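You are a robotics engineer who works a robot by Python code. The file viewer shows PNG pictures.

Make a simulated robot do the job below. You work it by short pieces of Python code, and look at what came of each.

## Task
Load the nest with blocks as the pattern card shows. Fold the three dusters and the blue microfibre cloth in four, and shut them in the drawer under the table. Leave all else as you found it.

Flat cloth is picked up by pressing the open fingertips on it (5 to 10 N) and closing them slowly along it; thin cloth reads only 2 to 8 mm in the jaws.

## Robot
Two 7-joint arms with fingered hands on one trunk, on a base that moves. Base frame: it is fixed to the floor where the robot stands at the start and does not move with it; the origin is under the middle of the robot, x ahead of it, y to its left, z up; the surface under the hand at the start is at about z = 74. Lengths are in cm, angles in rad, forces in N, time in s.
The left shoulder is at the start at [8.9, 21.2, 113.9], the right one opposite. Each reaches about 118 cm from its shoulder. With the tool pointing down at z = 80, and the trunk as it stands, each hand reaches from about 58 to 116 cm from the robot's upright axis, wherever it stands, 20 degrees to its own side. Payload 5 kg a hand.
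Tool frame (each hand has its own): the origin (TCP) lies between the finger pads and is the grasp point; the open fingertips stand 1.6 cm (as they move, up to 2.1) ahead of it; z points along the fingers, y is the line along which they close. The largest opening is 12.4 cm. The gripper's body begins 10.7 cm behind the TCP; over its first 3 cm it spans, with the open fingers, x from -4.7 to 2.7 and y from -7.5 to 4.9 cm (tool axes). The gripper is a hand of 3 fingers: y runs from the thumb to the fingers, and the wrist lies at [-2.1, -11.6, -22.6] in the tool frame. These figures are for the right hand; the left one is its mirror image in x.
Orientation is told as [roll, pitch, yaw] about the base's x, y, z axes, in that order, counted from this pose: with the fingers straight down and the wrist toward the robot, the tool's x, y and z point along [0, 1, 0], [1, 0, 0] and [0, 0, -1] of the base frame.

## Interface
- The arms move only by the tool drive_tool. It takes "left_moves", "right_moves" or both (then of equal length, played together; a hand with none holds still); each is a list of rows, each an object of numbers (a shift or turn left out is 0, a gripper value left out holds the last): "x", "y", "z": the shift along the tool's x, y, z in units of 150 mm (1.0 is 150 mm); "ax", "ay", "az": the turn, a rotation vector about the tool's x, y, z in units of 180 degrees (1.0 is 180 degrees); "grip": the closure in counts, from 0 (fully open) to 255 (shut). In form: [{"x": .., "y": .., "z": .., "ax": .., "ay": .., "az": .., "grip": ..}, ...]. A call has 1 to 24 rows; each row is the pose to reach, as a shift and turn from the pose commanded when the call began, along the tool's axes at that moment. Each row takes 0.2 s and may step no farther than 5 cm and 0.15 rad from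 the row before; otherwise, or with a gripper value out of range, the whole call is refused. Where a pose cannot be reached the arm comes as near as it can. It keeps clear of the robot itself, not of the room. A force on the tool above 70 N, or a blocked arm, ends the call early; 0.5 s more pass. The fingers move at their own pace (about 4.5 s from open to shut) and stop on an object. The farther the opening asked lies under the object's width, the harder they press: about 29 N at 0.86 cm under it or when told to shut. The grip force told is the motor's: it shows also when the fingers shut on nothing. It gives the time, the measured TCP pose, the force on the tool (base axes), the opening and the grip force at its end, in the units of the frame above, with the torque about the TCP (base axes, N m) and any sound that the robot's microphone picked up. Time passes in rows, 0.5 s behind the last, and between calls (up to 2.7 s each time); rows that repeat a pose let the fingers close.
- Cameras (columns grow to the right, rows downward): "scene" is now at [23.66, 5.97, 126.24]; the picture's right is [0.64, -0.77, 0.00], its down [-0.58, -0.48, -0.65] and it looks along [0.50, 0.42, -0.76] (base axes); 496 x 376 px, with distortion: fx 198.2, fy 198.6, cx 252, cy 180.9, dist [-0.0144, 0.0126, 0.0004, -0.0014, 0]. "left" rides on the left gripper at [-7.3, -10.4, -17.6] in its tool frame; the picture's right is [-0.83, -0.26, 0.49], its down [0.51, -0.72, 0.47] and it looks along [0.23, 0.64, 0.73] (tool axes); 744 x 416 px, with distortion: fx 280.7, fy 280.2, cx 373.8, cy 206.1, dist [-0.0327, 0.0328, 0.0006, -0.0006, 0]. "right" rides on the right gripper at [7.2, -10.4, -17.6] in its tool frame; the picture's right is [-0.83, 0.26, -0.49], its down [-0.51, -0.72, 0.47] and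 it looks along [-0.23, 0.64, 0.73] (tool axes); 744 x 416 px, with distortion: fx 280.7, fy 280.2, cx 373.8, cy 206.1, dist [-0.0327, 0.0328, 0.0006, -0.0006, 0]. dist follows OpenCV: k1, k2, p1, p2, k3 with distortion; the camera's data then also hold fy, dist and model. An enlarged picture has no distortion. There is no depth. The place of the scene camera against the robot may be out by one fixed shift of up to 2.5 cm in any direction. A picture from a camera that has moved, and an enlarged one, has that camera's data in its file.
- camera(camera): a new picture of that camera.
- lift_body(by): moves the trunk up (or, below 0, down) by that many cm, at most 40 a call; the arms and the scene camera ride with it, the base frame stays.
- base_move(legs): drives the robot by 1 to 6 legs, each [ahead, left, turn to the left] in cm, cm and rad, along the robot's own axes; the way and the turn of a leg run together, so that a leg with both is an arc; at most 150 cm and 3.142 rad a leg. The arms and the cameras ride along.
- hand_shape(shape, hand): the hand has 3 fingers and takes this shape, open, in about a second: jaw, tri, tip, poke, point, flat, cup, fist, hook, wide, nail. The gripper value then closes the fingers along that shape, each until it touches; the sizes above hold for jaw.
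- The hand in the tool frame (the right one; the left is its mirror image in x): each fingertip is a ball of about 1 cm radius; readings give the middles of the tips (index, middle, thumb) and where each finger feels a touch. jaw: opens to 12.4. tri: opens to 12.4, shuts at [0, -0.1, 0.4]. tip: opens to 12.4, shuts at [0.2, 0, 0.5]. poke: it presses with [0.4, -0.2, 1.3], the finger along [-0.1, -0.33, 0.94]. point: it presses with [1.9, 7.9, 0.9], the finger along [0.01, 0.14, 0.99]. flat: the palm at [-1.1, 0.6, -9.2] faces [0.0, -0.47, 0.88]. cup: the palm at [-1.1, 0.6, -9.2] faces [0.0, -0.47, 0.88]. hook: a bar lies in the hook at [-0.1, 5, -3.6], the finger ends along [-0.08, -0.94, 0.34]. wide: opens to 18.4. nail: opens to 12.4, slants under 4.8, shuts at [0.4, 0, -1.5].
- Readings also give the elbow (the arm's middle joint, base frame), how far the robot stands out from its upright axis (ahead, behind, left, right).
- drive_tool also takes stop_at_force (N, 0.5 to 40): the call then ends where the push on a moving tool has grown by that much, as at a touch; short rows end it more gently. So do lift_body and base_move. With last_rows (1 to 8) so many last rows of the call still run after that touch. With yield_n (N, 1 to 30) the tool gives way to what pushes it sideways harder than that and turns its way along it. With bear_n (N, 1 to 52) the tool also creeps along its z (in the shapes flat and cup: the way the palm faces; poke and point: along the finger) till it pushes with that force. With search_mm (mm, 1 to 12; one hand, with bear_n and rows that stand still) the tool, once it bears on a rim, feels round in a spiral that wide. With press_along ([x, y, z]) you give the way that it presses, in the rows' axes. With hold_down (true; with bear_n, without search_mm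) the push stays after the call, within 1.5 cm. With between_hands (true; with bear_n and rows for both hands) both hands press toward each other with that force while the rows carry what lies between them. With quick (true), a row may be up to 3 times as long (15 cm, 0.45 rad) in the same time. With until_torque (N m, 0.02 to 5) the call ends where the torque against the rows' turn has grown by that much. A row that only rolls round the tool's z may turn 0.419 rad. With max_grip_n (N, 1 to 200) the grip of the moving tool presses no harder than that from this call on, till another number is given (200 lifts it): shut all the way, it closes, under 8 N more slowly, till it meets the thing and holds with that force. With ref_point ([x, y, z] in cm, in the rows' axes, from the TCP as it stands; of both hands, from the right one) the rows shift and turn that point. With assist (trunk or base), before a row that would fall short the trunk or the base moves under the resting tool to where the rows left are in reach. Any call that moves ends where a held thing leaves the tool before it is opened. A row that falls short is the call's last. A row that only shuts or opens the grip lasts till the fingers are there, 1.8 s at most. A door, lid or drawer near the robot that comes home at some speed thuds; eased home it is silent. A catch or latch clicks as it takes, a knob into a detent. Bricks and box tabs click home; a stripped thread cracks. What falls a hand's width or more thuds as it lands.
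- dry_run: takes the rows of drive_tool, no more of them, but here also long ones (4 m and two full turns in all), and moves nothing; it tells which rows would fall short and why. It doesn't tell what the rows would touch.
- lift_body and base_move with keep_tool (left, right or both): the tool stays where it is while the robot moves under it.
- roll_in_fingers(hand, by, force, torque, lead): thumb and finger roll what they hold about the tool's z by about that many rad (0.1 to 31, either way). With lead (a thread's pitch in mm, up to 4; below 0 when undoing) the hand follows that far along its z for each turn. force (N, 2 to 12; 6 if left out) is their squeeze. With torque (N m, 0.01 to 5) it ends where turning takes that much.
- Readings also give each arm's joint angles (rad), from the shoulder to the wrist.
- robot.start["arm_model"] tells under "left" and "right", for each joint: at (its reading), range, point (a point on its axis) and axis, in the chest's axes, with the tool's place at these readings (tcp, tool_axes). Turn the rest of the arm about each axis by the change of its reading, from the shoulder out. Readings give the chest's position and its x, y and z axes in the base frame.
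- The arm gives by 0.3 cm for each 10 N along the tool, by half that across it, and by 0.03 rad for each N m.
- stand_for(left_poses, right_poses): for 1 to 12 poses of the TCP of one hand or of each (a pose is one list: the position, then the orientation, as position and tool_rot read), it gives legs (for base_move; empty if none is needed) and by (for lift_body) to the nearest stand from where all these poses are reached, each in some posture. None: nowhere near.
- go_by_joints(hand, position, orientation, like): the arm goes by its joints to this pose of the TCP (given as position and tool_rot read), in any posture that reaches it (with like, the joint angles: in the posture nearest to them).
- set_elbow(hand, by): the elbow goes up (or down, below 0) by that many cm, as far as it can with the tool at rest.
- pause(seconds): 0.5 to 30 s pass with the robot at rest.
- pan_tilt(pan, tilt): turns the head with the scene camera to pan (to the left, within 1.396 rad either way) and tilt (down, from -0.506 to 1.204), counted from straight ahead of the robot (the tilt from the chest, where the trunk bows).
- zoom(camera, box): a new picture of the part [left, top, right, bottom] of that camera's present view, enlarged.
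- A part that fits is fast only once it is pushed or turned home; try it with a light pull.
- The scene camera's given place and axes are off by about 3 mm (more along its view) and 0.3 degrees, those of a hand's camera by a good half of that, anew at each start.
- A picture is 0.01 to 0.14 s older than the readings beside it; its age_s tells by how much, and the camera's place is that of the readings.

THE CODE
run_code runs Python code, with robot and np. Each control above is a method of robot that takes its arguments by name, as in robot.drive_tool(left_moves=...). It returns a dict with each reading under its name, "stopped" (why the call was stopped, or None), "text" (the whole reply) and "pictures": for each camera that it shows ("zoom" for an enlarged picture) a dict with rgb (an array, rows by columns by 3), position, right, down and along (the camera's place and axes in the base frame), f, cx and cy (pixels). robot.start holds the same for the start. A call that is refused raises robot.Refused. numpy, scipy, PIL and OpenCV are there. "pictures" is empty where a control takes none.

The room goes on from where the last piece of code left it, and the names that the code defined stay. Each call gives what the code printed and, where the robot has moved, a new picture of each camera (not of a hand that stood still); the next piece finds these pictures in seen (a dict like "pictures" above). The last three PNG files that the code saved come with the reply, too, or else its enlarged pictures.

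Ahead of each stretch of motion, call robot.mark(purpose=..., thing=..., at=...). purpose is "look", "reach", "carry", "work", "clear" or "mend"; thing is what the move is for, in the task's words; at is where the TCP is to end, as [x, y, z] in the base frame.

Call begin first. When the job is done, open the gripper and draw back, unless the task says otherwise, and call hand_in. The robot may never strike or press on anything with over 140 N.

Request:
begin()

```text
The code runs in /workdir/runs/start0.
time_s: 0.0
left_position: [49.51, 48.66, 92.3]
left_tool_rot: [-0.007, -0.002, -0.003]
left_wrist_force: [0.0, 0.0, 0.0]
left_torque: [0.0, 0.0, 0.0]
left_width: 12.36
left_finger_force: 0.0
left_shape: jaw
left_fingertips: [[-0.91, 7.09, 0.38], [1.56, 7.15, 0.5], [0.01, -7.17, 0.19]]
left_joint angles: [0.232, 0.986, 0.761, 2.365, 1.141, -1.571, 0.337]
left_elbow: [3.0, 62.41, 90.11]
right_position: [66.86, 3.72, 86.01]
right_tool_rot: [0.002, -0.009, 0.002]
right_wrist_force: [0.0, 0.0, 0.0]
right_torque: [0.0, 0.0, 0.0]
right_width: 12.36
right_finger_force: 0.0
right_shape: jaw
right_fingertips: [[0.87, 7.11, 0.46], [-1.62, 7.26, 0.53], [0.06, -7.21, 0.24]]
right_joint angles: [0.974, -0.302, -0.353, 2.11, -0.391, -1.923, 0.14]
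right_elbow: [29.18, -5.79, 73.2]
trunk travel left (down, up): [-33.0, 23.3]
robot x, y, heading: [0.16, 0.17, 0.003]
stands out: [76.0, 29.0, 72.0, 29.0]
chest position: [7.25, -0.0, 114.97]
chest axes: [[0.8335, -0.0001, -0.5525], [0.0001, 1.0, 0.0], [0.5525, -0.0001, 0.8335]]
head pan, tilt: [0.689, 0.859]
at 0 s; pictures: scene, right, left
```

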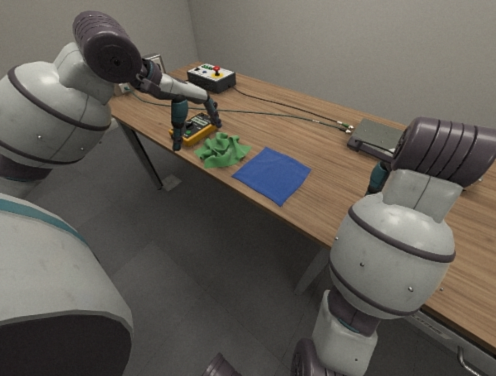

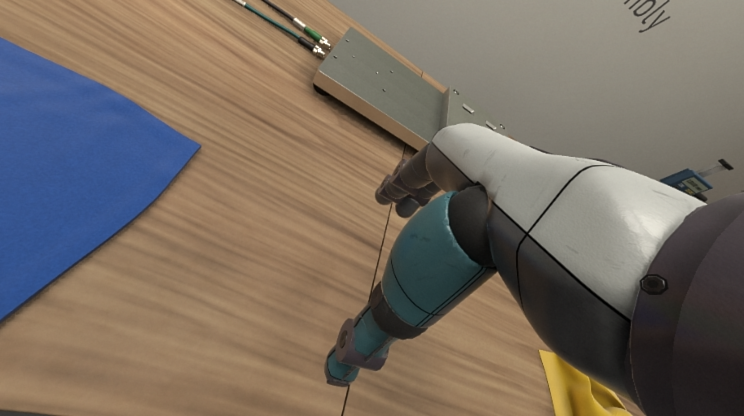

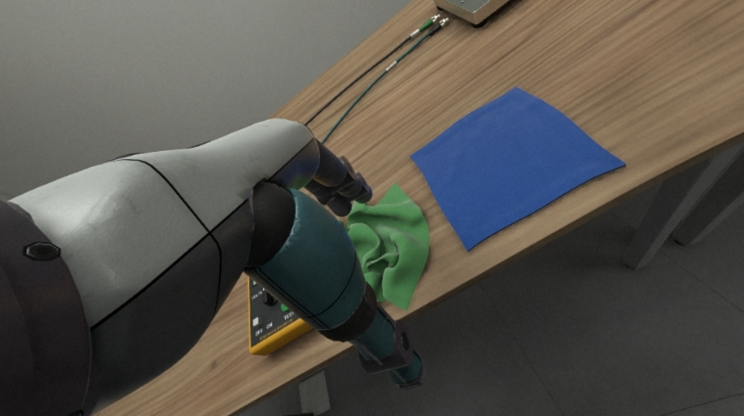

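```python
import json
s=robot.start
for k,v in s.items():
    if k not in('pictures','text'): print(k, v)
for k,p in s['pictures'].items():
    print(k,{a:(b if a!='rgb' else b.shape) for a,b in p.items()})
import inspect
print([m for m in dir(robot) if not m.startswith('_')])
```

```text
stopped None
time_s 0.0
left_position [49.51, 48.66, 92.3]
left_tool_rot [-0.007, -0.002, -0.003]
left_wrist_force [0.0, 0.0, 0.0]
left_torque [0.0, 0.0, 0.0]
left_width 12.36
left_finger_force 0.0
left_shape jaw
left_fingertips [[-0.91, 7.09, 0.38], [1.56, 7.15, 0.5], [0.01, -7.17, 0.19]]
left_joint angles [0.232, 0.986, 0.761, 2.365, 1.141, -1.571, 0.337]
left_elbow [3.0, 62.41, 90.11]
right_position [66.86, 3.72, 86.01]
right_tool_rot [0.002, -0.009, 0.002]
right_wrist_force [0.0, 0.0, 0.0]
right_torque [0.0, 0.0, 0.0]
right_width 12.36
right_finger_force 0.0
right_shape jaw
right_fingertips [[0.87, 7.11, 0.46], [-1.62, 7.26, 0.53], [0.06, -7.21, 0.24]]
right_joint angles [0.974, -0.302, -0.353, 2.11, -0.391, -1.923, 0.14]
right_elbow [29.18, -5.79, 73.2]
trunk travel left (down, up) [-33.0, 23.3]
robot x, y, heading [0.16, 0.17, 0.003]
stands out [76.0, 29.0, 72.0, 29.0]
chest position [7.25, -0.0, 114.97]
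chest axes [[0.8335, -0.0001, -0.5525], [0.0001, 1.0, 0.0], [0.5525, -0.0001, 0.8335]]
head pan, tilt [0.689, 0.859]
arm_model {'left': {'at': [0.23143, 0.98663, 0.76131, 2.36562, 1.14162, -1.57097, 0.33632], 'range': [[-1.15192, 2.96706], [-0.40143, 2.56563], [-2.56563, 2.56563], [0.03491, 2.51327], [-2.86234, 2.86234], [-2.00713, 2.00713], [-3.00197, 3.00197]], 'point': [[2.0, 12.79, 0.0], [2.0, 21.17, 0.0], [3.82, 33.14, -7.7], [10.11, 62.45, -23.07], [16.29, 60.87, -9.96], [25.62, 51.0, 16.82], [30.81, 50.96, 15.0]], 'axis': [[0.0, -1.0, 0.0], [0.9733, 0.0, 0.2294], [-0.1265, -0.8342, 0.5368], [0.81, -0.3993, -0.4295], [-0.3108, 0.3289, -0.8918], [-0.1151, -0.9444, -0.3081], [-0.9434, 0.0068, 0.3316]], 'slides': [False, False, False, False, False, False, False], 'tcp': [47.74, 48.69, 4.47], 'tool_axes': [[0.006, 1.0, -0.0034], [0.8326, -0.0031, 0.5539], [0.5539, -0.0062, -0.8326]]}, 'right': {'at': [0.97459, -0.30247, -0.35291, 2.1094, -0.39148, -1.92423, 0.1391], 'range': [[-1.15192, 2.96706], [-0.40143, 2.56563], [-2.56563, 2.56563], [0.03491, 2.51327], [-2.86234, 2.86234], [-2.00713, 2.00713], [-3.00197, 3.00197]], 'point': [[2.0, -12.8, 0.0], [2.0, -21.17, 0.0], [13.34, -16.9, -7.69], [41.38, -5.74, -22.64], [44.26, -2.37, -8.75], [43.48, 1.55, 21.01], [48.68, 1.56, 19.22]], 'axis': [[0.0, -1.0, 0.0], [-0.5614, 0.0, -0.8275], [0.79, 0.2978, -0.536], [0.4253, -0.8958, 0.129], [-0.026, 0.1304, 0.9911], [0.0479, -0.9902, 0.1316], [0.9458, 0.0026, -0.3248]], 'slides': [False, False, False, False, False, False, False], 'tcp': [65.69, 3.74, 8.8], 'tool_axes': [[-0.0028, 1.0, -0.0004], [0.8286, 0.0026, 0.5599], [0.5599, 0.0013, -0.8286]]}}
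scene {'position': array([ 23.66,   5.97, 126.24]), 'right': array([ 0.6358, -0.7719,  0.    ]), 'down': array([-0.5839, -0.481 , -0.654 ]), 'along': array([ 0.5048,  0.4158, -0.7565]), 'f': 198.2, 'cx': 252.0, 'cy': 180.9, 'fy': 198.6, 'dist': array([-0.0144,  0.0126,  0.0004, -0.0014,  0.    ]), 'model': 'radial', 'age_s': 0.02, 'rgb': (376, 496, 3)}
right {'position': array([ 56.22,  10.86, 103.42]), 'right': array([ 0.2607, -0.8304,  0.4925]), 'down': array([-0.715 , -0.5089, -0.4794]), 'along': array([ 0.6487, -0.2272, -0.7264]), 'f': 280.7, 'cx': 373.8, 'cy': 206.1, 'fy': 280.2, 'dist': array([-0.0327,  0.0328,  0.0006, -0.0006,  0.    ]), 'model': 'radial', 'age_s': 0.042, 'rgb': (416, 744, 3)}
left {'position': array([ 39.05,  41.63, 110.02]), 'right': array([-0.2618, -0.832 , -0.489 ]), 'down': array([-0.72  ,  0.5058, -0.4752]), 'along': array([ 0.6426,  0.2276, -0.7316]), 'f': 280.7, 'cx': 373.8, 'cy': 206.1, 'fy': 280.2, 'dist': array([-0.0327,  0.0328,  0.0006, -0.0006,  0.    ]), 'model': 'radial', 'age_s': 0.034, 'rgb': (416, 744, 3)}
['Refused', 'start']
at 0 s; pictures: none, as the robot has not moved
```

```python
from PIL import Image
import cv2
def save(p,name,scale=1):
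    im=Image.fromarray(np.asarray(p['rgb']).astype(np.uint8))
    if scale!=1: im=im.resize((int(im.width*scale),int(im.height*scale)),Image.LANCZOS)
    im.save(name)
def cam(c):
    r=robot.camera(camera=c); return r['pictures'][c]
def zoom(c,box):
    r=robot.zoom(camera=c,box=list(box)); return r['pictures']['zoom']
P={}
P['s0']=cam('scene')
z=zoom('scene',[150,90,350,240]); P['z0']=z; save(z,'a.png')
print({a:(b if a!='rgb' else b.shape) for a,b in z.items()})
robot.mark(purpose='look',thing='the table with nest, pattern card and drawer',at=[66.86,3.72,86.01])
r=robot.pan_tilt(pan=-0.55,tilt=0.75)
print(r['text'])
P['s1']=cam('scene'); save(P['s1'],'b.png',2)
```

```text
{'position': array([ 23.66,   5.97, 126.24]), 'right': array([ 0.6358, -0.7719,  0.    ]), 'down': array([-0.5839, -0.481 , -0.654 ]), 'along': array([ 0.5048,  0.4158, -0.7565]), 'f': 489.5, 'cx': 252.2, 'cy': 227.1, 'age_s': 0.02, 'rgb': (375, 496, 3)}
time_s: 1.8
left_position: [49.51, 48.66, 92.3]
left_tool_rot: [-0.007, -0.002, -0.003]
left_wrist_force: [-0.1, 0.1, -0.1]
left_torque: [-0.01, -0.03, 0.0]
left_width: 12.36
left_finger_force: 0.1
left_shape: jaw
left_fingertips: [[-0.91, 7.09, 0.38], [1.56, 7.15, 0.5], [0.01, -7.17, 0.19]]
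left_joint angles: [0.232, 0.986, 0.761, 2.365, 1.141, -1.571, 0.337]
left_elbow: [3.0, 62.41, 90.11]
right_position: [66.87, 3.72, 86.01]
right_tool_rot: [0.002, -0.009, 0.002]
right_wrist_force: [-0.1, 0.0, 0.1]
right_torque: [0.0, 0.0, 0.0]
right_width: 12.36
right_finger_force: 0.0
right_shape: jaw
right_fingertips: [[0.87, 7.11, 0.46], [-1.62, 7.26, 0.53], [0.06, -7.21, 0.24]]
right_joint angles: [0.974, -0.302, -0.353, 2.11, -0.391, -1.925, 0.14]
right_elbow: [29.18, -5.79, 73.2]
trunk travel left (down, up): [-33.0, 23.3]
robot x, y, heading: [0.16, 0.17, 0.003]
stands out: [76.0, 29.0, 72.0, 29.0]
chest position: [7.25, -0.0, 114.97]
chest axes: [[0.8335, -0.0001, -0.5525], [0.0001, 1.0, 0.0], [0.5525, -0.0001, 0.8335]]
head pan, tilt: [-0.548, 0.75]
at 2 s; pictures: scene, a.png, b.png
```

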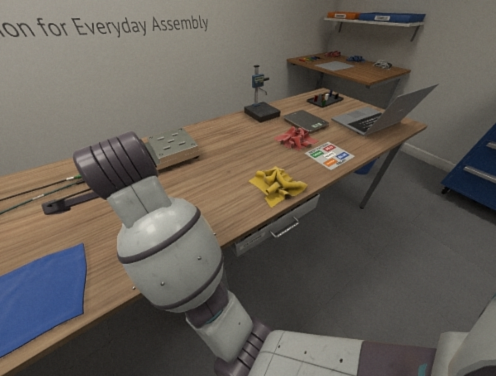

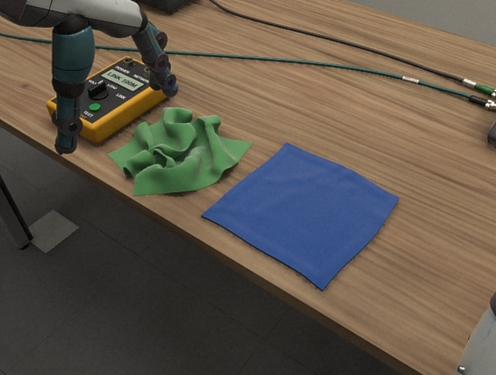

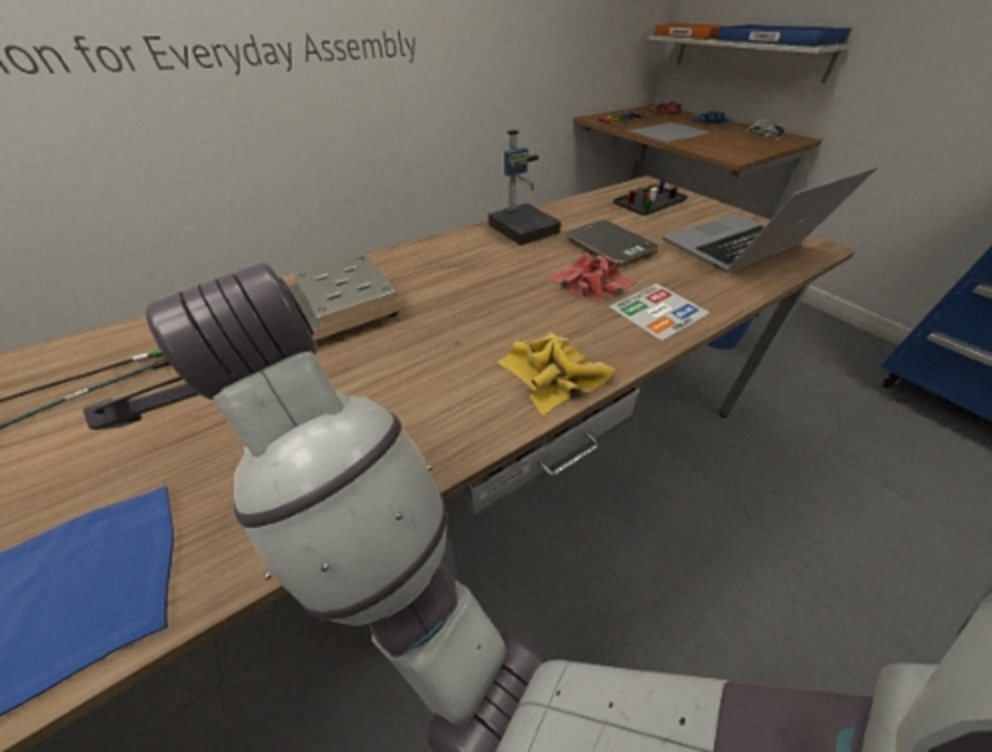

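```python
P['zcard']=zoom('scene',[265,115,375,195]); save(P['zcard'],'a.png',2)
P['znest']=zoom('scene',[130,112,220,180]); save(P['znest'],'b.png',2)
P['zblk']=zoom('scene',[280,65,370,133]); save(P['zblk'],'c.png',2)
```

```text
at 2 s; pictures: a.png, b.png, c.png
```

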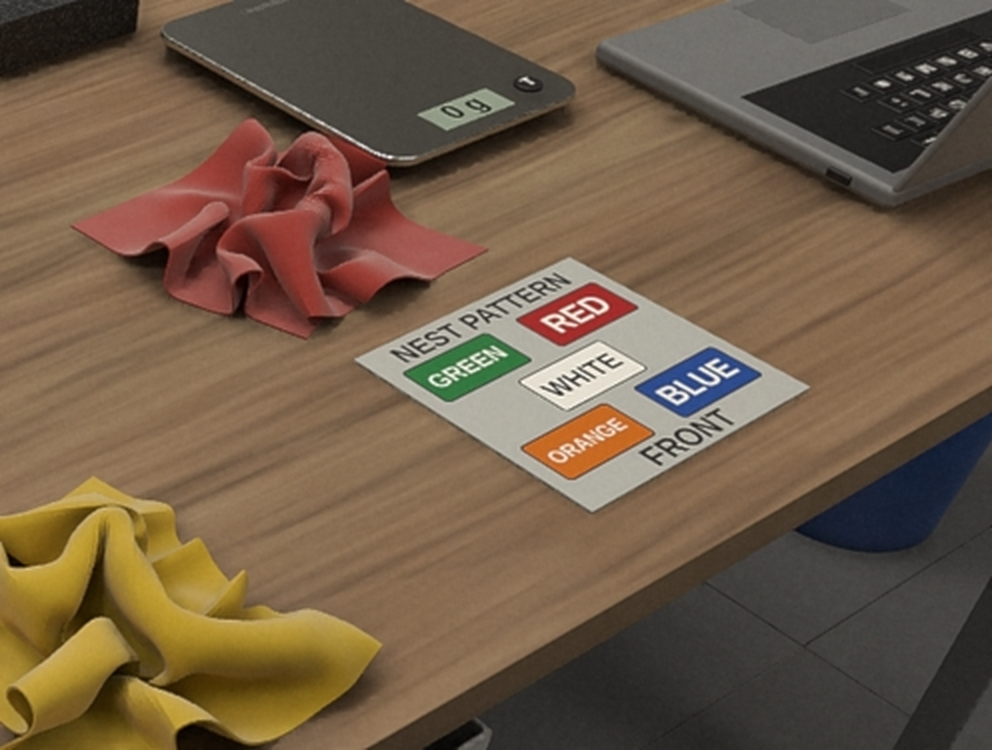

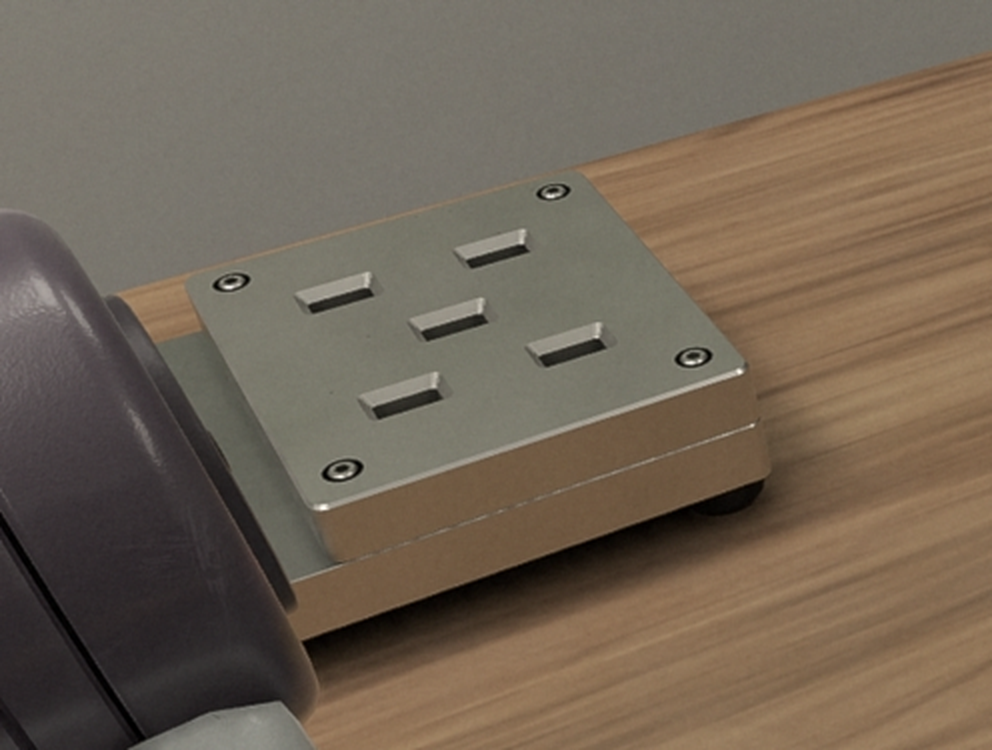

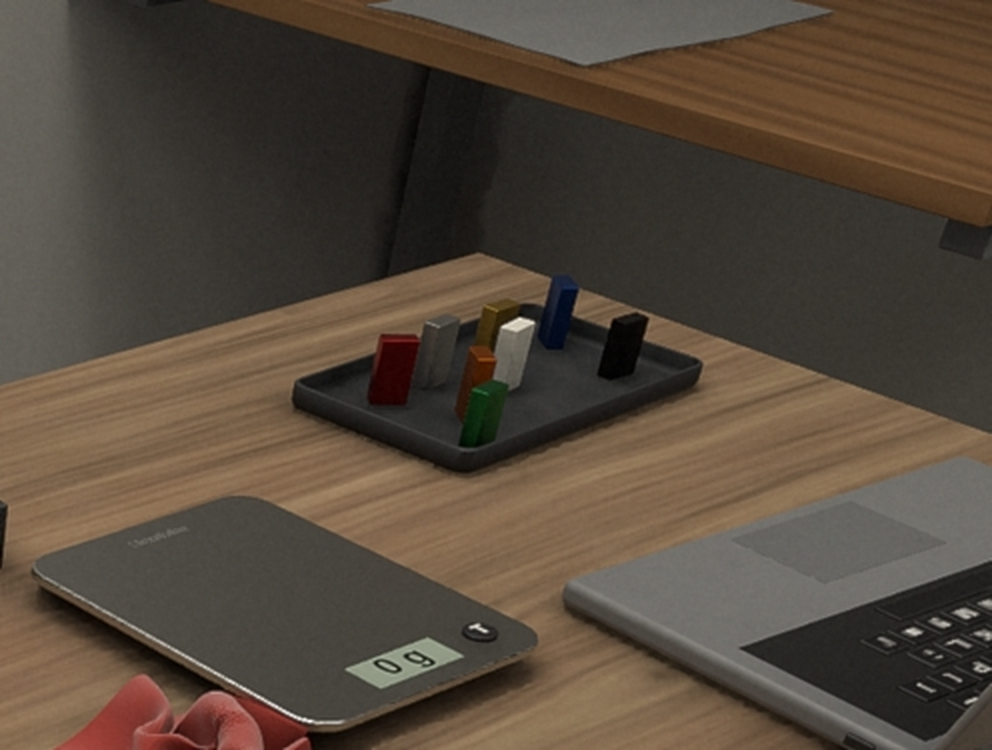

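```python
P['zdr']=zoom('scene',[225,170,345,260]); save(P['zdr'],'a.png',2)
P['zside']=zoom('scene',[280,0,430,110]); save(P['zside'],'b.png',2)
P['zr']=zoom('right',[280,0,560,180]); save(P['zr'],'c.png',1.5)
def ray(p,u,v):
    f=p['f']; fy=p.get('fy',f)
    x=(u-p['cx'])/f; y=(v-p['cy'])/fy
    if 'dist' in p and p['dist'] is not None:
        K=np.array([[f,0,p['cx']],[0,fy,p['cy']],[0,0,1]])
        x,y=cv2.undistortPoints(np.array([[[u,v]]],float),K,np.array(p['dist'],float))[0,0]
    d=x*np.array(p['right'])+y*np.array(p['down'])+np.array(p['along'])
    return np.array(p['position'],float),d/np.linalg.norm(d)
def onz(p,u,v,z=74.,s=1):
    o,d=ray(p,u/s,v/s); return o+d*(z-o[2])/d[2]
def proj(p,X):
    X=np.atleast_2d(np.array(X,float))-np.array(p['position'])
    c=np.stack([X@np.array(p['right']),X@np.array(p['down']),X@np.array(p['along'])],1)
    f=p['f']; fy=p.get('fy',f)
    K=np.array([[f,0,p['cx']],[0,fy,p['cy']],[0,0,1]])
    D=np.array(p['dist'],float) if 'dist' in p else np.zeros(5)
    return cv2.projectPoints(c,np.zeros(3),np.zeros(3),K,D)[0][:,0]
def tri(obs):
    A=np.zeros((3,3));b=np.zeros(3);R=[]
    for p,u,v in obs:
        o,d=ray(p,u,v);M=np.eye(3)-np.outer(d,d);A+=M;b+=M@o;R.append((o,M))
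    X=np.linalg.solve(A,b)
    return X,[float(np.linalg.norm(M@(X-o))) for o,M in R]
np.set_printoptions(precision=2,suppress=True,linewidth=150)
s1=P['s1']
for n,(u,v) in dict(corner_near=(852,254),corner_far=(650,176),edge1=(440,492),edge0=(10,738),yellow=(555,375),red=(597,280),card=(660,312),tray=(650,203),scale=(612,246),lap=(730,268),gauge=(524,232),far1=(0,352),far2=(480,222)).items():
    print(n,onz(s1,u,v,74,2))
for n,(u,v) in dict(b1=(287,143),b2=(399,198),b3=(323,290),b4=(202,216),g=(180,160),mm=(110,110),edge=(10,127),edge2=(410,370)).items(): print(n,onz(P['z0'],u,v))
print(onz(P['znest'],450,320,80,2))
```

```text
corner_near [  60.72 -141.39   74.  ]
corner_far [ 136.01 -141.25   74.  ]
edge1 [ 54.91 -12.57  74.  ]
edge0 [53.32 32.93 74.  ]
yellow [ 65.58 -41.37  74.  ]
red [ 87.39 -70.92  74.  ]
card [ 69.43 -74.11  74.  ]
tray [ 116.26 -120.36   74.  ]
scale [ 99.2  -86.92  74.  ]
lap [  73.63 -105.31   74.  ]
gauge [119.88 -70.24  74.  ]
far1 [128.67  49.41  74.  ]
far2 [133.1  -62.27  74.  ]
b1 [76.4  41.94 74.  ]
b2 [76.81 21.47 74.  ]
b3 [56.09 21.03 74.  ]
b4 [55.56 41.6  74.  ]
g [62.13 52.63 74.  ]
mm [63.69 71.71 74.  ]
edge [49.63 81.14 74.  ]
edge2 [53.4   7.43 74.  ]
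[109.45 -14.3   80.  ]
at 2 s; pictures: a.png, b.png, c.png
```

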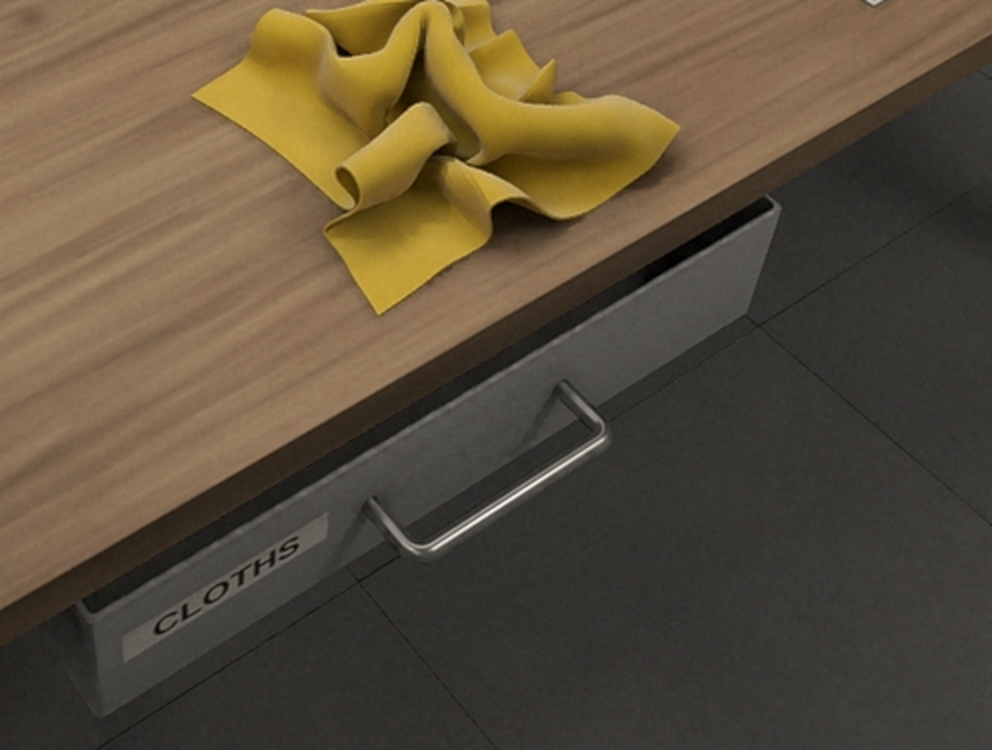

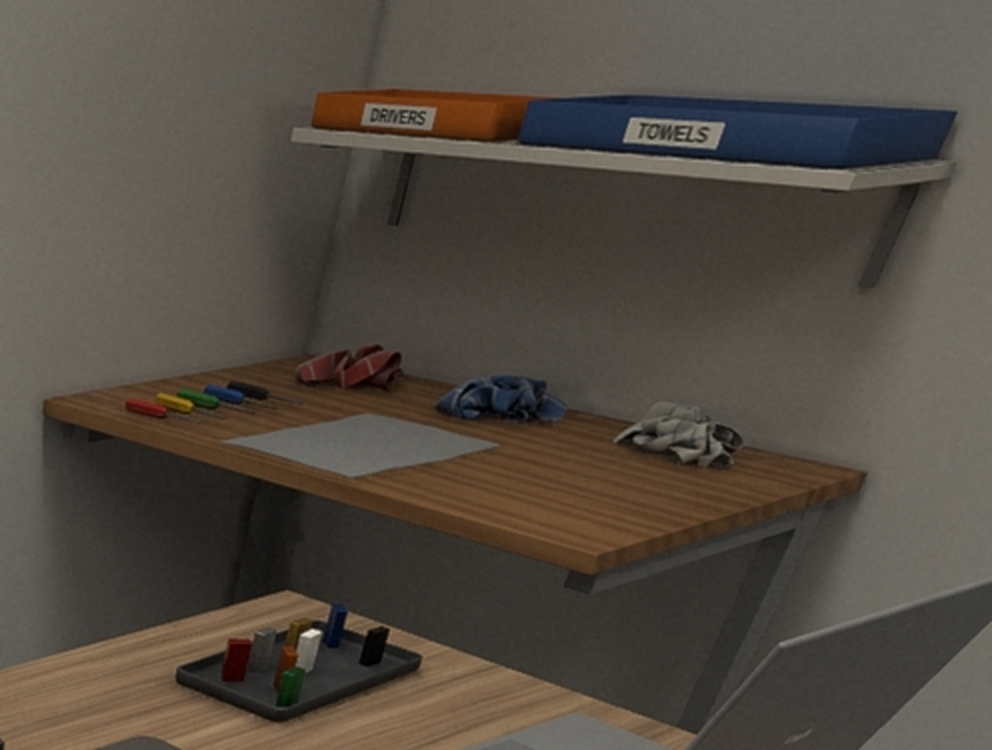

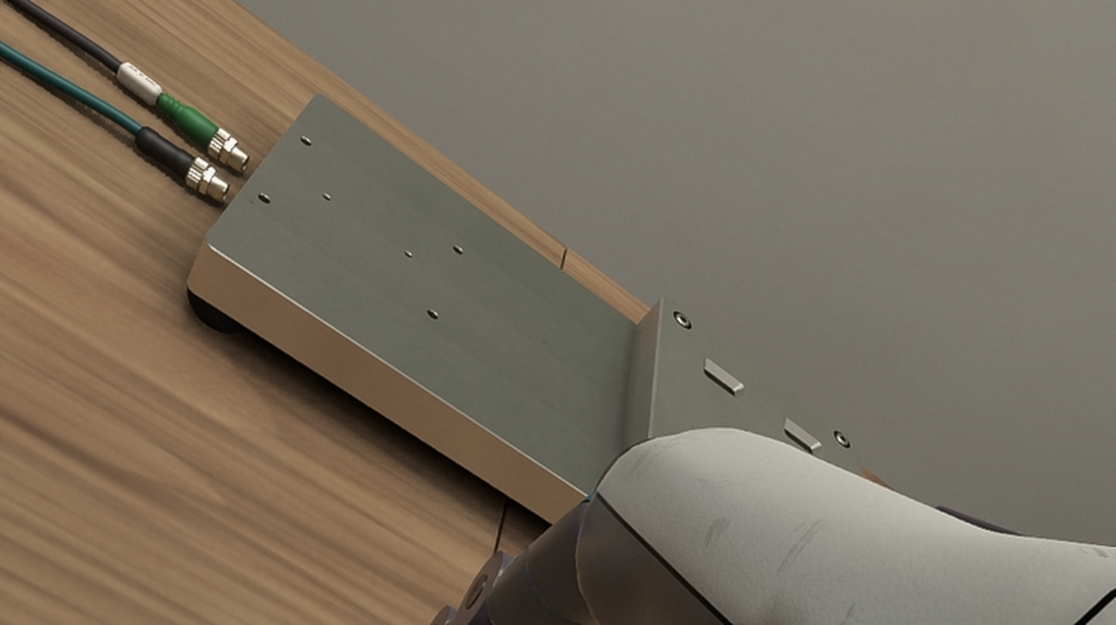

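```python
P['l0']=cam('left'); P['r0']=cam('right')
P['zl']=zoom('left',[330,60,650,320]); save(P['zl'],'a.png',1.5)
P['zr2']=zoom('right',[0,20,300,340]); save(P['zr2'],'b.png',1.5)
save(P['z0'],'c.png',2)
print(P['zl']['rgb'].shape,P['zr2']['rgb'].shape)
def corners(p,mask):
    cs,_=cv2.findContours(mask.astype(np.uint8),cv2.RETR_EXTERNAL,cv2.CHAIN_APPROX_NONE)
    c=max(cs,key=cv2.contourArea)
    for e in np.linspace(0.01,0.1,40):
        a=cv2.approxPolyDP(c,e*cv2.arcLength(c,True),True)
        if len(a)<=4: break
    return a[:,0]
def hsv(p): return cv2.cvtColor(np.asarray(p['rgb']).astype(np.uint8),cv2.COLOR_RGB2HSV).astype(int)
def cmask(p,col):
    h=hsv(p);H,S,V=h[...,0],h[...,1],h[...,2]
    if col=='blue': return (H>100)&(H<125)&(S>90)&(V>30)
    if col=='green': return (H>40)&(H<80)&(S>60)&(V>25)
    if col=='yellow': return (H>19)&(H<34)&(S>150)&(V>40)
    if col=='red': return ((H<7)|(H>170))&(S>95)&(V>30)
for k in ['zl','z0','zr2']:
    c=corners(P[k],cmask(P[k],'blue')); print(k)
    for u,v in c: print(u,v,onz(P[k],u,v,74.2))
```

```text
(417, 744, 3) (417, 744, 3)
zl
588 166 [55.92 22.11 74.2 ]
417 44 [76.44 22.46 74.2 ]
245 155 [76.2  43.11 74.2 ]
337 306 [55.21 42.7  74.2 ]
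z0
286 143 [76.09 41.93 74.2 ]
202 216 [55.43 41.46 74.2 ]
322 289 [56.01 21.16 74.2 ]
397 198 [76.42 21.64 74.2 ]
zr2
0 19 [75.86 43.12 74.2 ]
5 407 [55.76 22.79 74.2 ]
195 244 [67.43 22.45 74.2 ]
264 163 [76.45 23.57 74.2 ]
at 2 s; pictures: a.png, b.png, c.png
```

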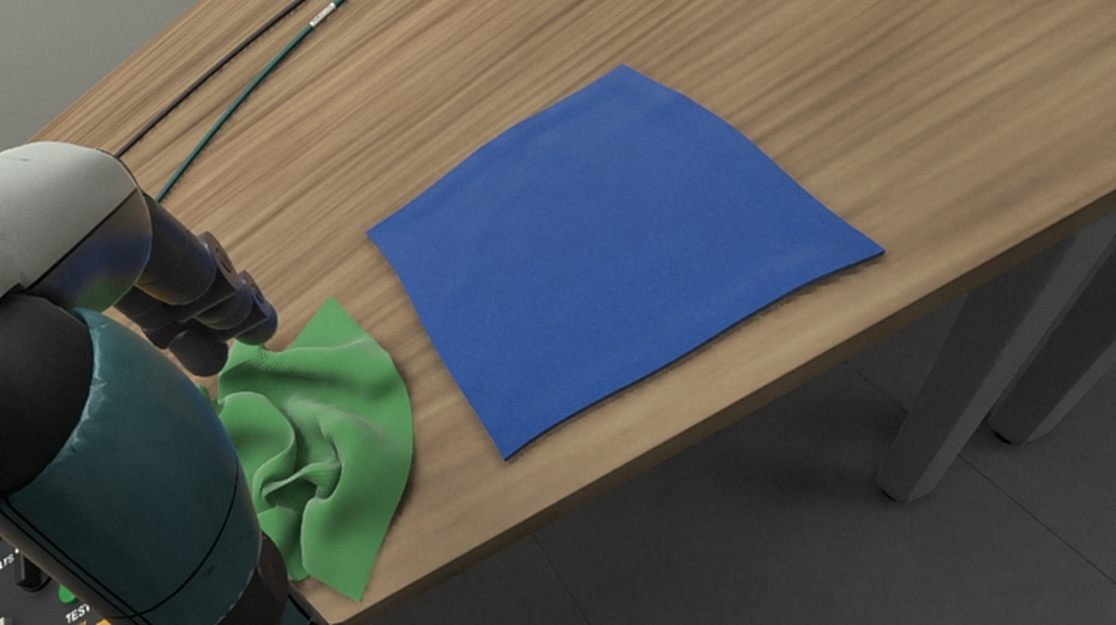

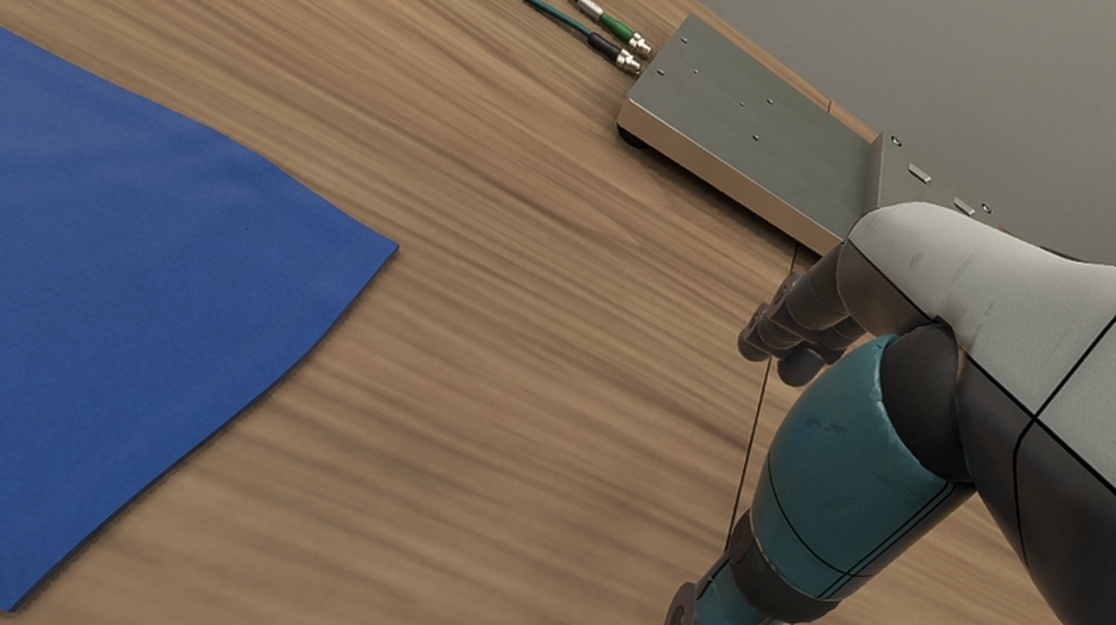

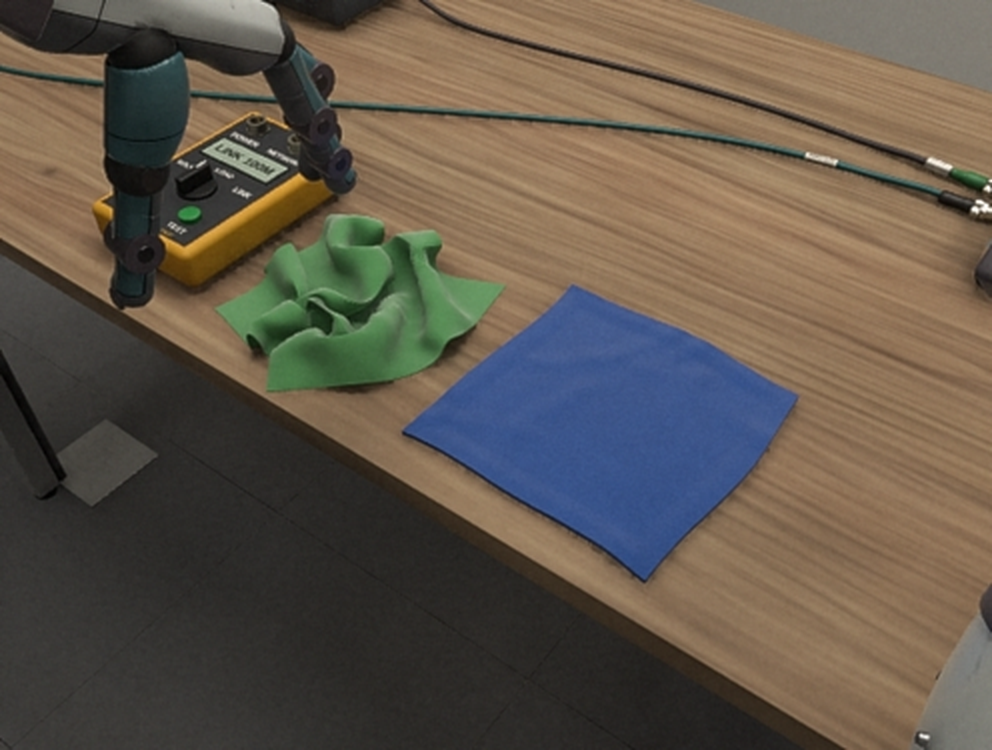

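```python
print(tri([(P['zl'],623/1.5,64/1.5),(P['zr2'],399/1.5,245/1.5)]))
print(tri([(P['zl'],885/1.5,252/1.5),(P['zr2'],8/1.5,610/1.5)]))
print(tri([(P['zl'],623/1.5,64/1.5),(P['zr2'],399/1.5,245/1.5),(P['z0'],798/2,396/2)]))
# thumb tip of left hand in scene
from scipy.spatial.transform import Rotation as Rot, Slerp
R0=np.array([[0,1,0],[1,0,0],[0,0,-1.]]).T
def rpy2R(r): return Rot.from_euler('xyz',r).as_matrix()@R0
def R2rpy(R): return Rot.from_matrix(R@R0.T).as_euler('xyz')
ST=dict(r)
def pose(h): return np.array(ST[h+'_position'],float), rpy2R(ST[h+'_tool_rot'])
def tips(h):
    p,R=pose(h); return p+np.array(ST[h+'_fingertips'])@R.T
print(tips('left'),proj(P['z0'],tips('left'))*2)
for z in (79,80,81): print(z,[onz(P['znest'],u,v,z,2) for u,v in [(231,282),(552,191),(342,469),(692,357)]])
print(tri([(P['znest'],231/2,282/2),(P['zr'],682/1.5,319/1.5)]),tri([(P['znest'],552/2,191/2),(P['zr'],842/1.5,438/1.5)]))
for n,(u,v) in dict(red=(388,402),gray=(432,388),orange=(472,420),green=(478,448),white=(508,390),blue=(552,347),black=(617,377)).items(): print(n,onz(P['zblk'],u,v,74.3,2))
for u,v in [(296,400),(470,470),(700,380)]: print(onz(P['zblk'],u,v,74,2))
for u,v in [(565,600),(970,470)]: print('lap',onz(P['zblk'],u,v,74.5,2))
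print(robot.stand_for(right_poses=[[116,-120,79,0,0,0],[116,-120,95,0,0,0]])['text'])
print(robot.stand_for(right_poses=[[116,-120,79,0,0,0],[109,-14,84,0,0,0]])['text'])
```

```text
(array([75.77, 22.98, 75.19]), [0.0533216756203902, 0.05332167562037738])
(array([55.64, 22.49, 74.73]), [0.17407254447994358, 0.17407254447995266])
(array([76.36, 22.4 , 74.52]), [0.22855386803681957, 0.8645405464668614, 1.0488733326899344])
[[56.6  47.73 91.94]
 [56.67 50.2  91.8 ]
 [42.34 48.69 92.1 ]] [[320.   178.4 ]
 [293.67 165.43]
 [114.84 285.71]]
79 [array([119.12,  -7.35,  79.  ]), array([119.82, -21.29,  79.  ]), array([102.71,  -8.2 ,  79.  ]), array([103.31, -22.11,  79.  ])]
80 [array([117.17,  -7.31,  80.  ]), array([117.86, -20.96,  80.  ]), array([101.11,  -8.14,  80.  ]), array([101.69, -21.77,  80.  ])]
81 [array([115.22,  -7.27,  81.  ]), array([115.9 , -20.63,  81.  ]), array([99.5 , -8.08, 81.  ]), array([100.07, -21.42,  81.  ])]
(array([124.24,  -7.11,  77.12]), [0.7490206830474955, 0.7490206830475002]) (array([123.63, -21.63,  77.77]), [0.6862051326471549, 0.6862051326471459])
red [ 119.31 -114.03   74.3 ]
gray [ 119.54 -118.08   74.3 ]
orange [ 114.5  -116.41   74.3 ]
green [ 111.23 -113.51   74.3 ]
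white [ 116.78 -121.97   74.3 ]
blue [ 120.52 -130.04   74.3 ]
black [ 114.67 -129.6    74.3 ]
[ 123.13 -109.89   74.  ]
[ 109.64 -111.29   74.  ]
[ 112.04 -134.48   74.  ]
lap [  94.06 -102.04   74.5 ]
lap [  93.42 -135.59   74.5 ]
legs: [[45.0, -52.5, 0.0]]
by: 0.0
legs: [[45.0, -52.5, 0.0]]
by: 0.0
at 2 s; pictures: scene
```

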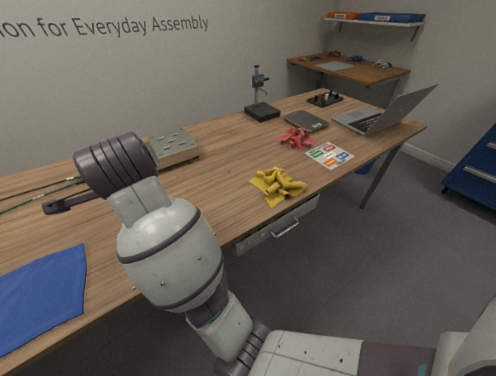

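```python
import datetime
def upd(r):
    global ST
    for k,v in r.items():
        if k not in('pictures',): ST[k]=v
    return r
def brief(r=None,hs=('left','right')):
    r=r or ST
    if r.get('stopped'): print('STOPPED:',r['stopped'])
    for h in hs:
        print(h,'p',r[h+'_position'],'rot',r[h+'_tool_rot'],'F',r[h+'_wrist_force'],'w',r[h+'_width'],'gf',r[h+'_finger_force'],'elb',r[h+'_elbow'])
    known=('time_s','left_position','right_position','left_tool_rot','right_tool_rot','left_wrist_force','right_wrist_force','left_torque','right_torque','left_width','right_width','left_finger_force','right_finger_force','left_shape','right_shape','left_fingertips','right_fingertips','left_joint','right_joint','left_elbow','right_elbow','trunk travel','stands out','chest ','head pan','robot x')
    for l in r['text'].split('\n'):
        if not l.startswith(known): print('  >',l)
    print('t',r['time_s'],'base',r['robot x, y, heading'],'chest',r['chest position'])
def asR(o):
    o=np.array(o,float); return o if o.shape==(3,3) else rpy2R(o)
def row(h,p,R,g=None,p0=None,Rc=None):
    if p0 is None: p0,Rc=pose(h)
    d=Rc.T@(np.array(p,float)-p0)/15; a=Rot.from_matrix(Rc.T@R).as_rotvec()/np.pi
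    o=dict(x=float(d[0]),y=float(d[1]),z=float(d[2]),ax=float(a[0]),ay=float(a[1]),az=float(a[2]))
    if g is not None: o['grip']=float(np.clip(g,0,255))
    return o
def dense(h,wps,rnd=4.0):
    # wps: list of (pos, orient or None); returns dense pos, rot, cost with rounded corners
    p,R=pose(h); ps=[p];Rs=[R]
    for w in wps:
        ps.append(np.array(w[0],float)); Rs.append(Rs[-1] if (len(w)<2 or w[1] is None) else asR(w[1]))
    DP=[];DR=[]
    for i in range(len(ps)-1):
        L=max(np.linalg.norm(ps[i+1]-ps[i]),Rot.from_matrix(Rs[i].T@Rs[i+1]).magnitude()*33.3)
        n=max(2,int(L/0.1)); t=np.arange(n)/n
        DP.append(ps[i]+t[:,None]*(ps[i+1]-ps[i])); DR.append(Slerp([0,1],Rot.from_matrix([Rs[i],Rs[i+1]]))(t).as_matrix())
    DP=np.vstack(DP+[ps[-1][None]]);DR=np.vstack(DR+[Rs[-1][None]])
    if rnd>0 and len(ps)>2:
        k=int(rnd/0.1);Q=DP.copy();N=len(DP)
        for i in range(N):
            w=min(k,i,N-1-i); Q[i]=DP[i-w:i+w+1].mean(0)
        DP=Q
    dc=np.maximum(np.linalg.norm(np.diff(DP,axis=0),axis=1),Rot.from_matrix(np.transpose(DR[:-1],(0,2,1))@DR[1:]).magnitude()*33.3)
    return DP,DR,np.r_[0,np.cumsum(dc)]
def prof(n,ease=True):
    v=np.ones(n)
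    if ease and n>=4: v[0]=.55;v[-1]=.45
    if ease and n>=8: v[1]=.85;v[-2]=.8
    return np.cumsum(v)/v.sum()
def plan(moves,step=4.3,rnd=4.0,grip={},n=None,ease=True):
    D={h:dense(h,w,rnd) for h,w in moves.items()}
    L=max(d[2][-1] for d in D.values())
    if n is None:
        n=1
        while np.max(np.diff(np.r_[0,prof(n,ease)]))*L>step: n+=1
    out={}
    for h,(DP,DR,c) in D.items():
        rows=[]
        for s in prof(n,ease):
            i=min(len(c)-1,int(np.searchsorted(c,s*c[-1]-1e-9)))
            if s>0.99999: i=len(c)-1
            rows.append((DP[i],DR[i],grip.get(h)))
        out[h]=rows
    return out
def send(pl,dry=False,**kw):
    n=len(next(iter(pl.values())))
    if dry:
        idx=np.unique(np.linspace(0,n-1,min(n,24)).round().astype(int))
        r=robot.dry_run(**{h+'_moves':[row(h,*v[i]) for i in idx] for h,v in pl.items()}); 
        print(r['text']); return r
    k=int(np.ceil(n/24)); sz=int(np.ceil(n/k))
    for a in range(0,n,sz):
        r=upd(robot.drive_tool(**{h+'_moves':[row(h,*x) for x in v[a:a+sz]] for h,v in pl.items()},**kw))
        if r['stopped']: break
    return r
def go(h,wps,g=None,step=4.3,rnd=4.0,dry=False,n=None,**kw):
    return send(plan({h:wps},step,rnd,{h:g},n=n),dry=dry,**kw)
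go('right',[([60,-24,104],[0,0,0])],dry=True)
go('right',[([52,-26,104],[0,0,0])],dry=True)
go('right',[([50,-40,104],[0,0,0])],dry=True)
# laptop screen top
print([onz(P['s1'],875,170,z,2) for z in (92,94,96,98)])
print([onz(P['zside'],780,643,z,2) for z in (92,94,96,98)])
print('gauge',[onz(P['s1'],513,131,z,2) for z in (95,100,104)],onz(P['s1'],513,208,78,2))
```

```text
every row is in reach
right fingertips at the last pose, as now bent (base frame): [[67.1, -23.1, 103.6], [67.2, -25.6, 103.5], [52.8, -24.0, 103.8]]
right hand would fall short: row 9, 10, 11 (row 9: joint 4 at its end (1 is at the shoulder); short by 1.0 cm and 0.0 rad; the last pose is in reach with the trunk moved by -5.0 cm; with assist the robot looks for a place from which the rows are in reach)
right fingertips at the last pose, as now bent (base frame): [[59.1, -25.1, 103.6], [59.2, -27.6, 103.5], [44.8, -26.0, 103.8]]
every row is in reach
right fingertips at the last pose, as now bent (base frame): [[57.1, -39.1, 103.6], [57.2, -41.6, 103.5], [42.8, -40.0, 103.8]]
[array([  69.92, -151.21,   92.  ]), array([  67.38, -142.94,   94.  ]), array([  64.83, -134.67,   96.  ]), array([  62.29, -126.4 ,   98.  ])]
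[array([  71.96, -117.22,   92.  ]), array([  69.3 , -110.88,   94.  ]), array([  66.64, -104.53,   96.  ]), array([ 63.98, -98.19,  98.  ])]
gauge [array([145.19, -81.97,  95.  ]), array([126.58, -70.1 , 100.  ]), array([111.7, -60.6, 104. ])] [128.69 -71.8   78.  ]
at 2 s; pictures: scene
```

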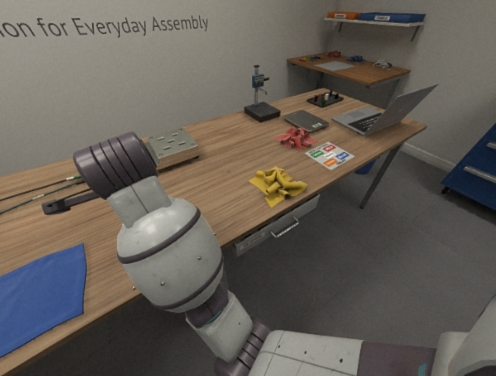

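```python
print('cabinet wheel',onz(P['s1'],888,385,0,2),'leg',onz(P['s1'],724,415,0,2))
robot.mark(purpose='reach',thing='blocks in the tray',at=[55,-38,106])
r=go('right',[([62,-8,99],None),([55,-38,106],[0,0,0])]); brief()
print(r['stands out'],r['right_joint angles'])
```

```text
cabinet wheel [  39.57 -214.6     0.  ] leg [  66.66 -137.24    0.  ]
left p [49.51, 48.67, 92.3] rot [-0.007, -0.002, -0.003] F [0.0, 0.1, 0.3] w 12.36 gf 0.0 elb [3.0, 62.41, 90.11]
right p [55.1, -37.95, 106.0] rot [0.002, 0.0, 0.005] F [0.2, -0.1, 0.0] w 12.36 gf 0.1 elb [12.6, -69.0, 115.19]
  > right joints allow a turn about the tool's z of: [0.873, -3.316]
t 8.4 base [0.15, 0.17, 0.003] chest [7.27, -0.0, 114.94]
[65.0, 29.0, 72.0, 77.0] [2.018, 1.564, -1.028, 2.353, 1.398, -1.4, 0.799]
at 8 s; pictures: scene, right
```

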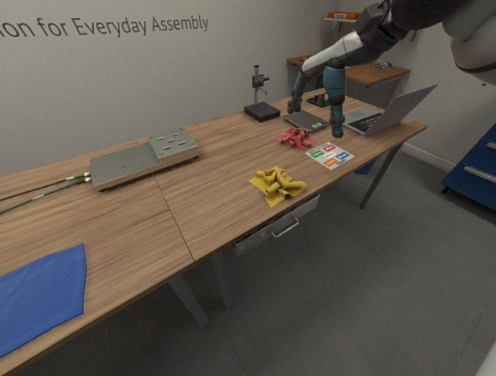

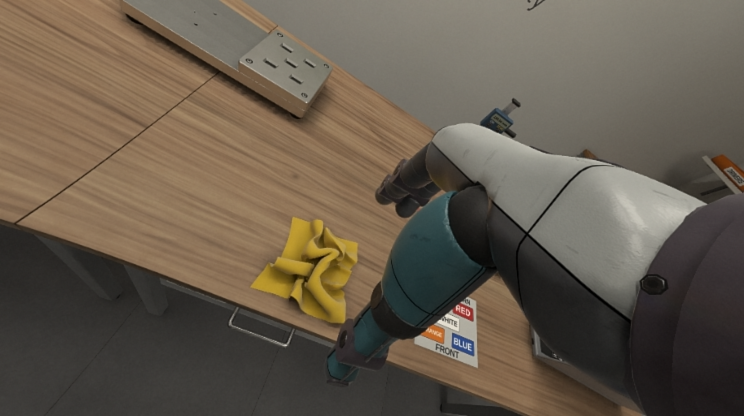

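```python
P['n_r']=zoom('right',[226,24,350,122]); save(P['n_r'],'a.png',1.5)
P['n_s']=zoom('scene',[130,112,220,180]); save(P['n_s'],'b.png',2)
P['d_r']=zoom('right',[140,205,400,370]); save(P['d_r'],'c.png',1.5)
P['s2']=cam('scene'); P['r2']=cam('right')
P['t_s']=zoom('scene',[270,60,380,145]); TIP2=tips('right')
P['nfull_s']=zoom('scene',[80,110,210,200])
```

```text
at 8 s; pictures: a.png, b.png, c.png
```

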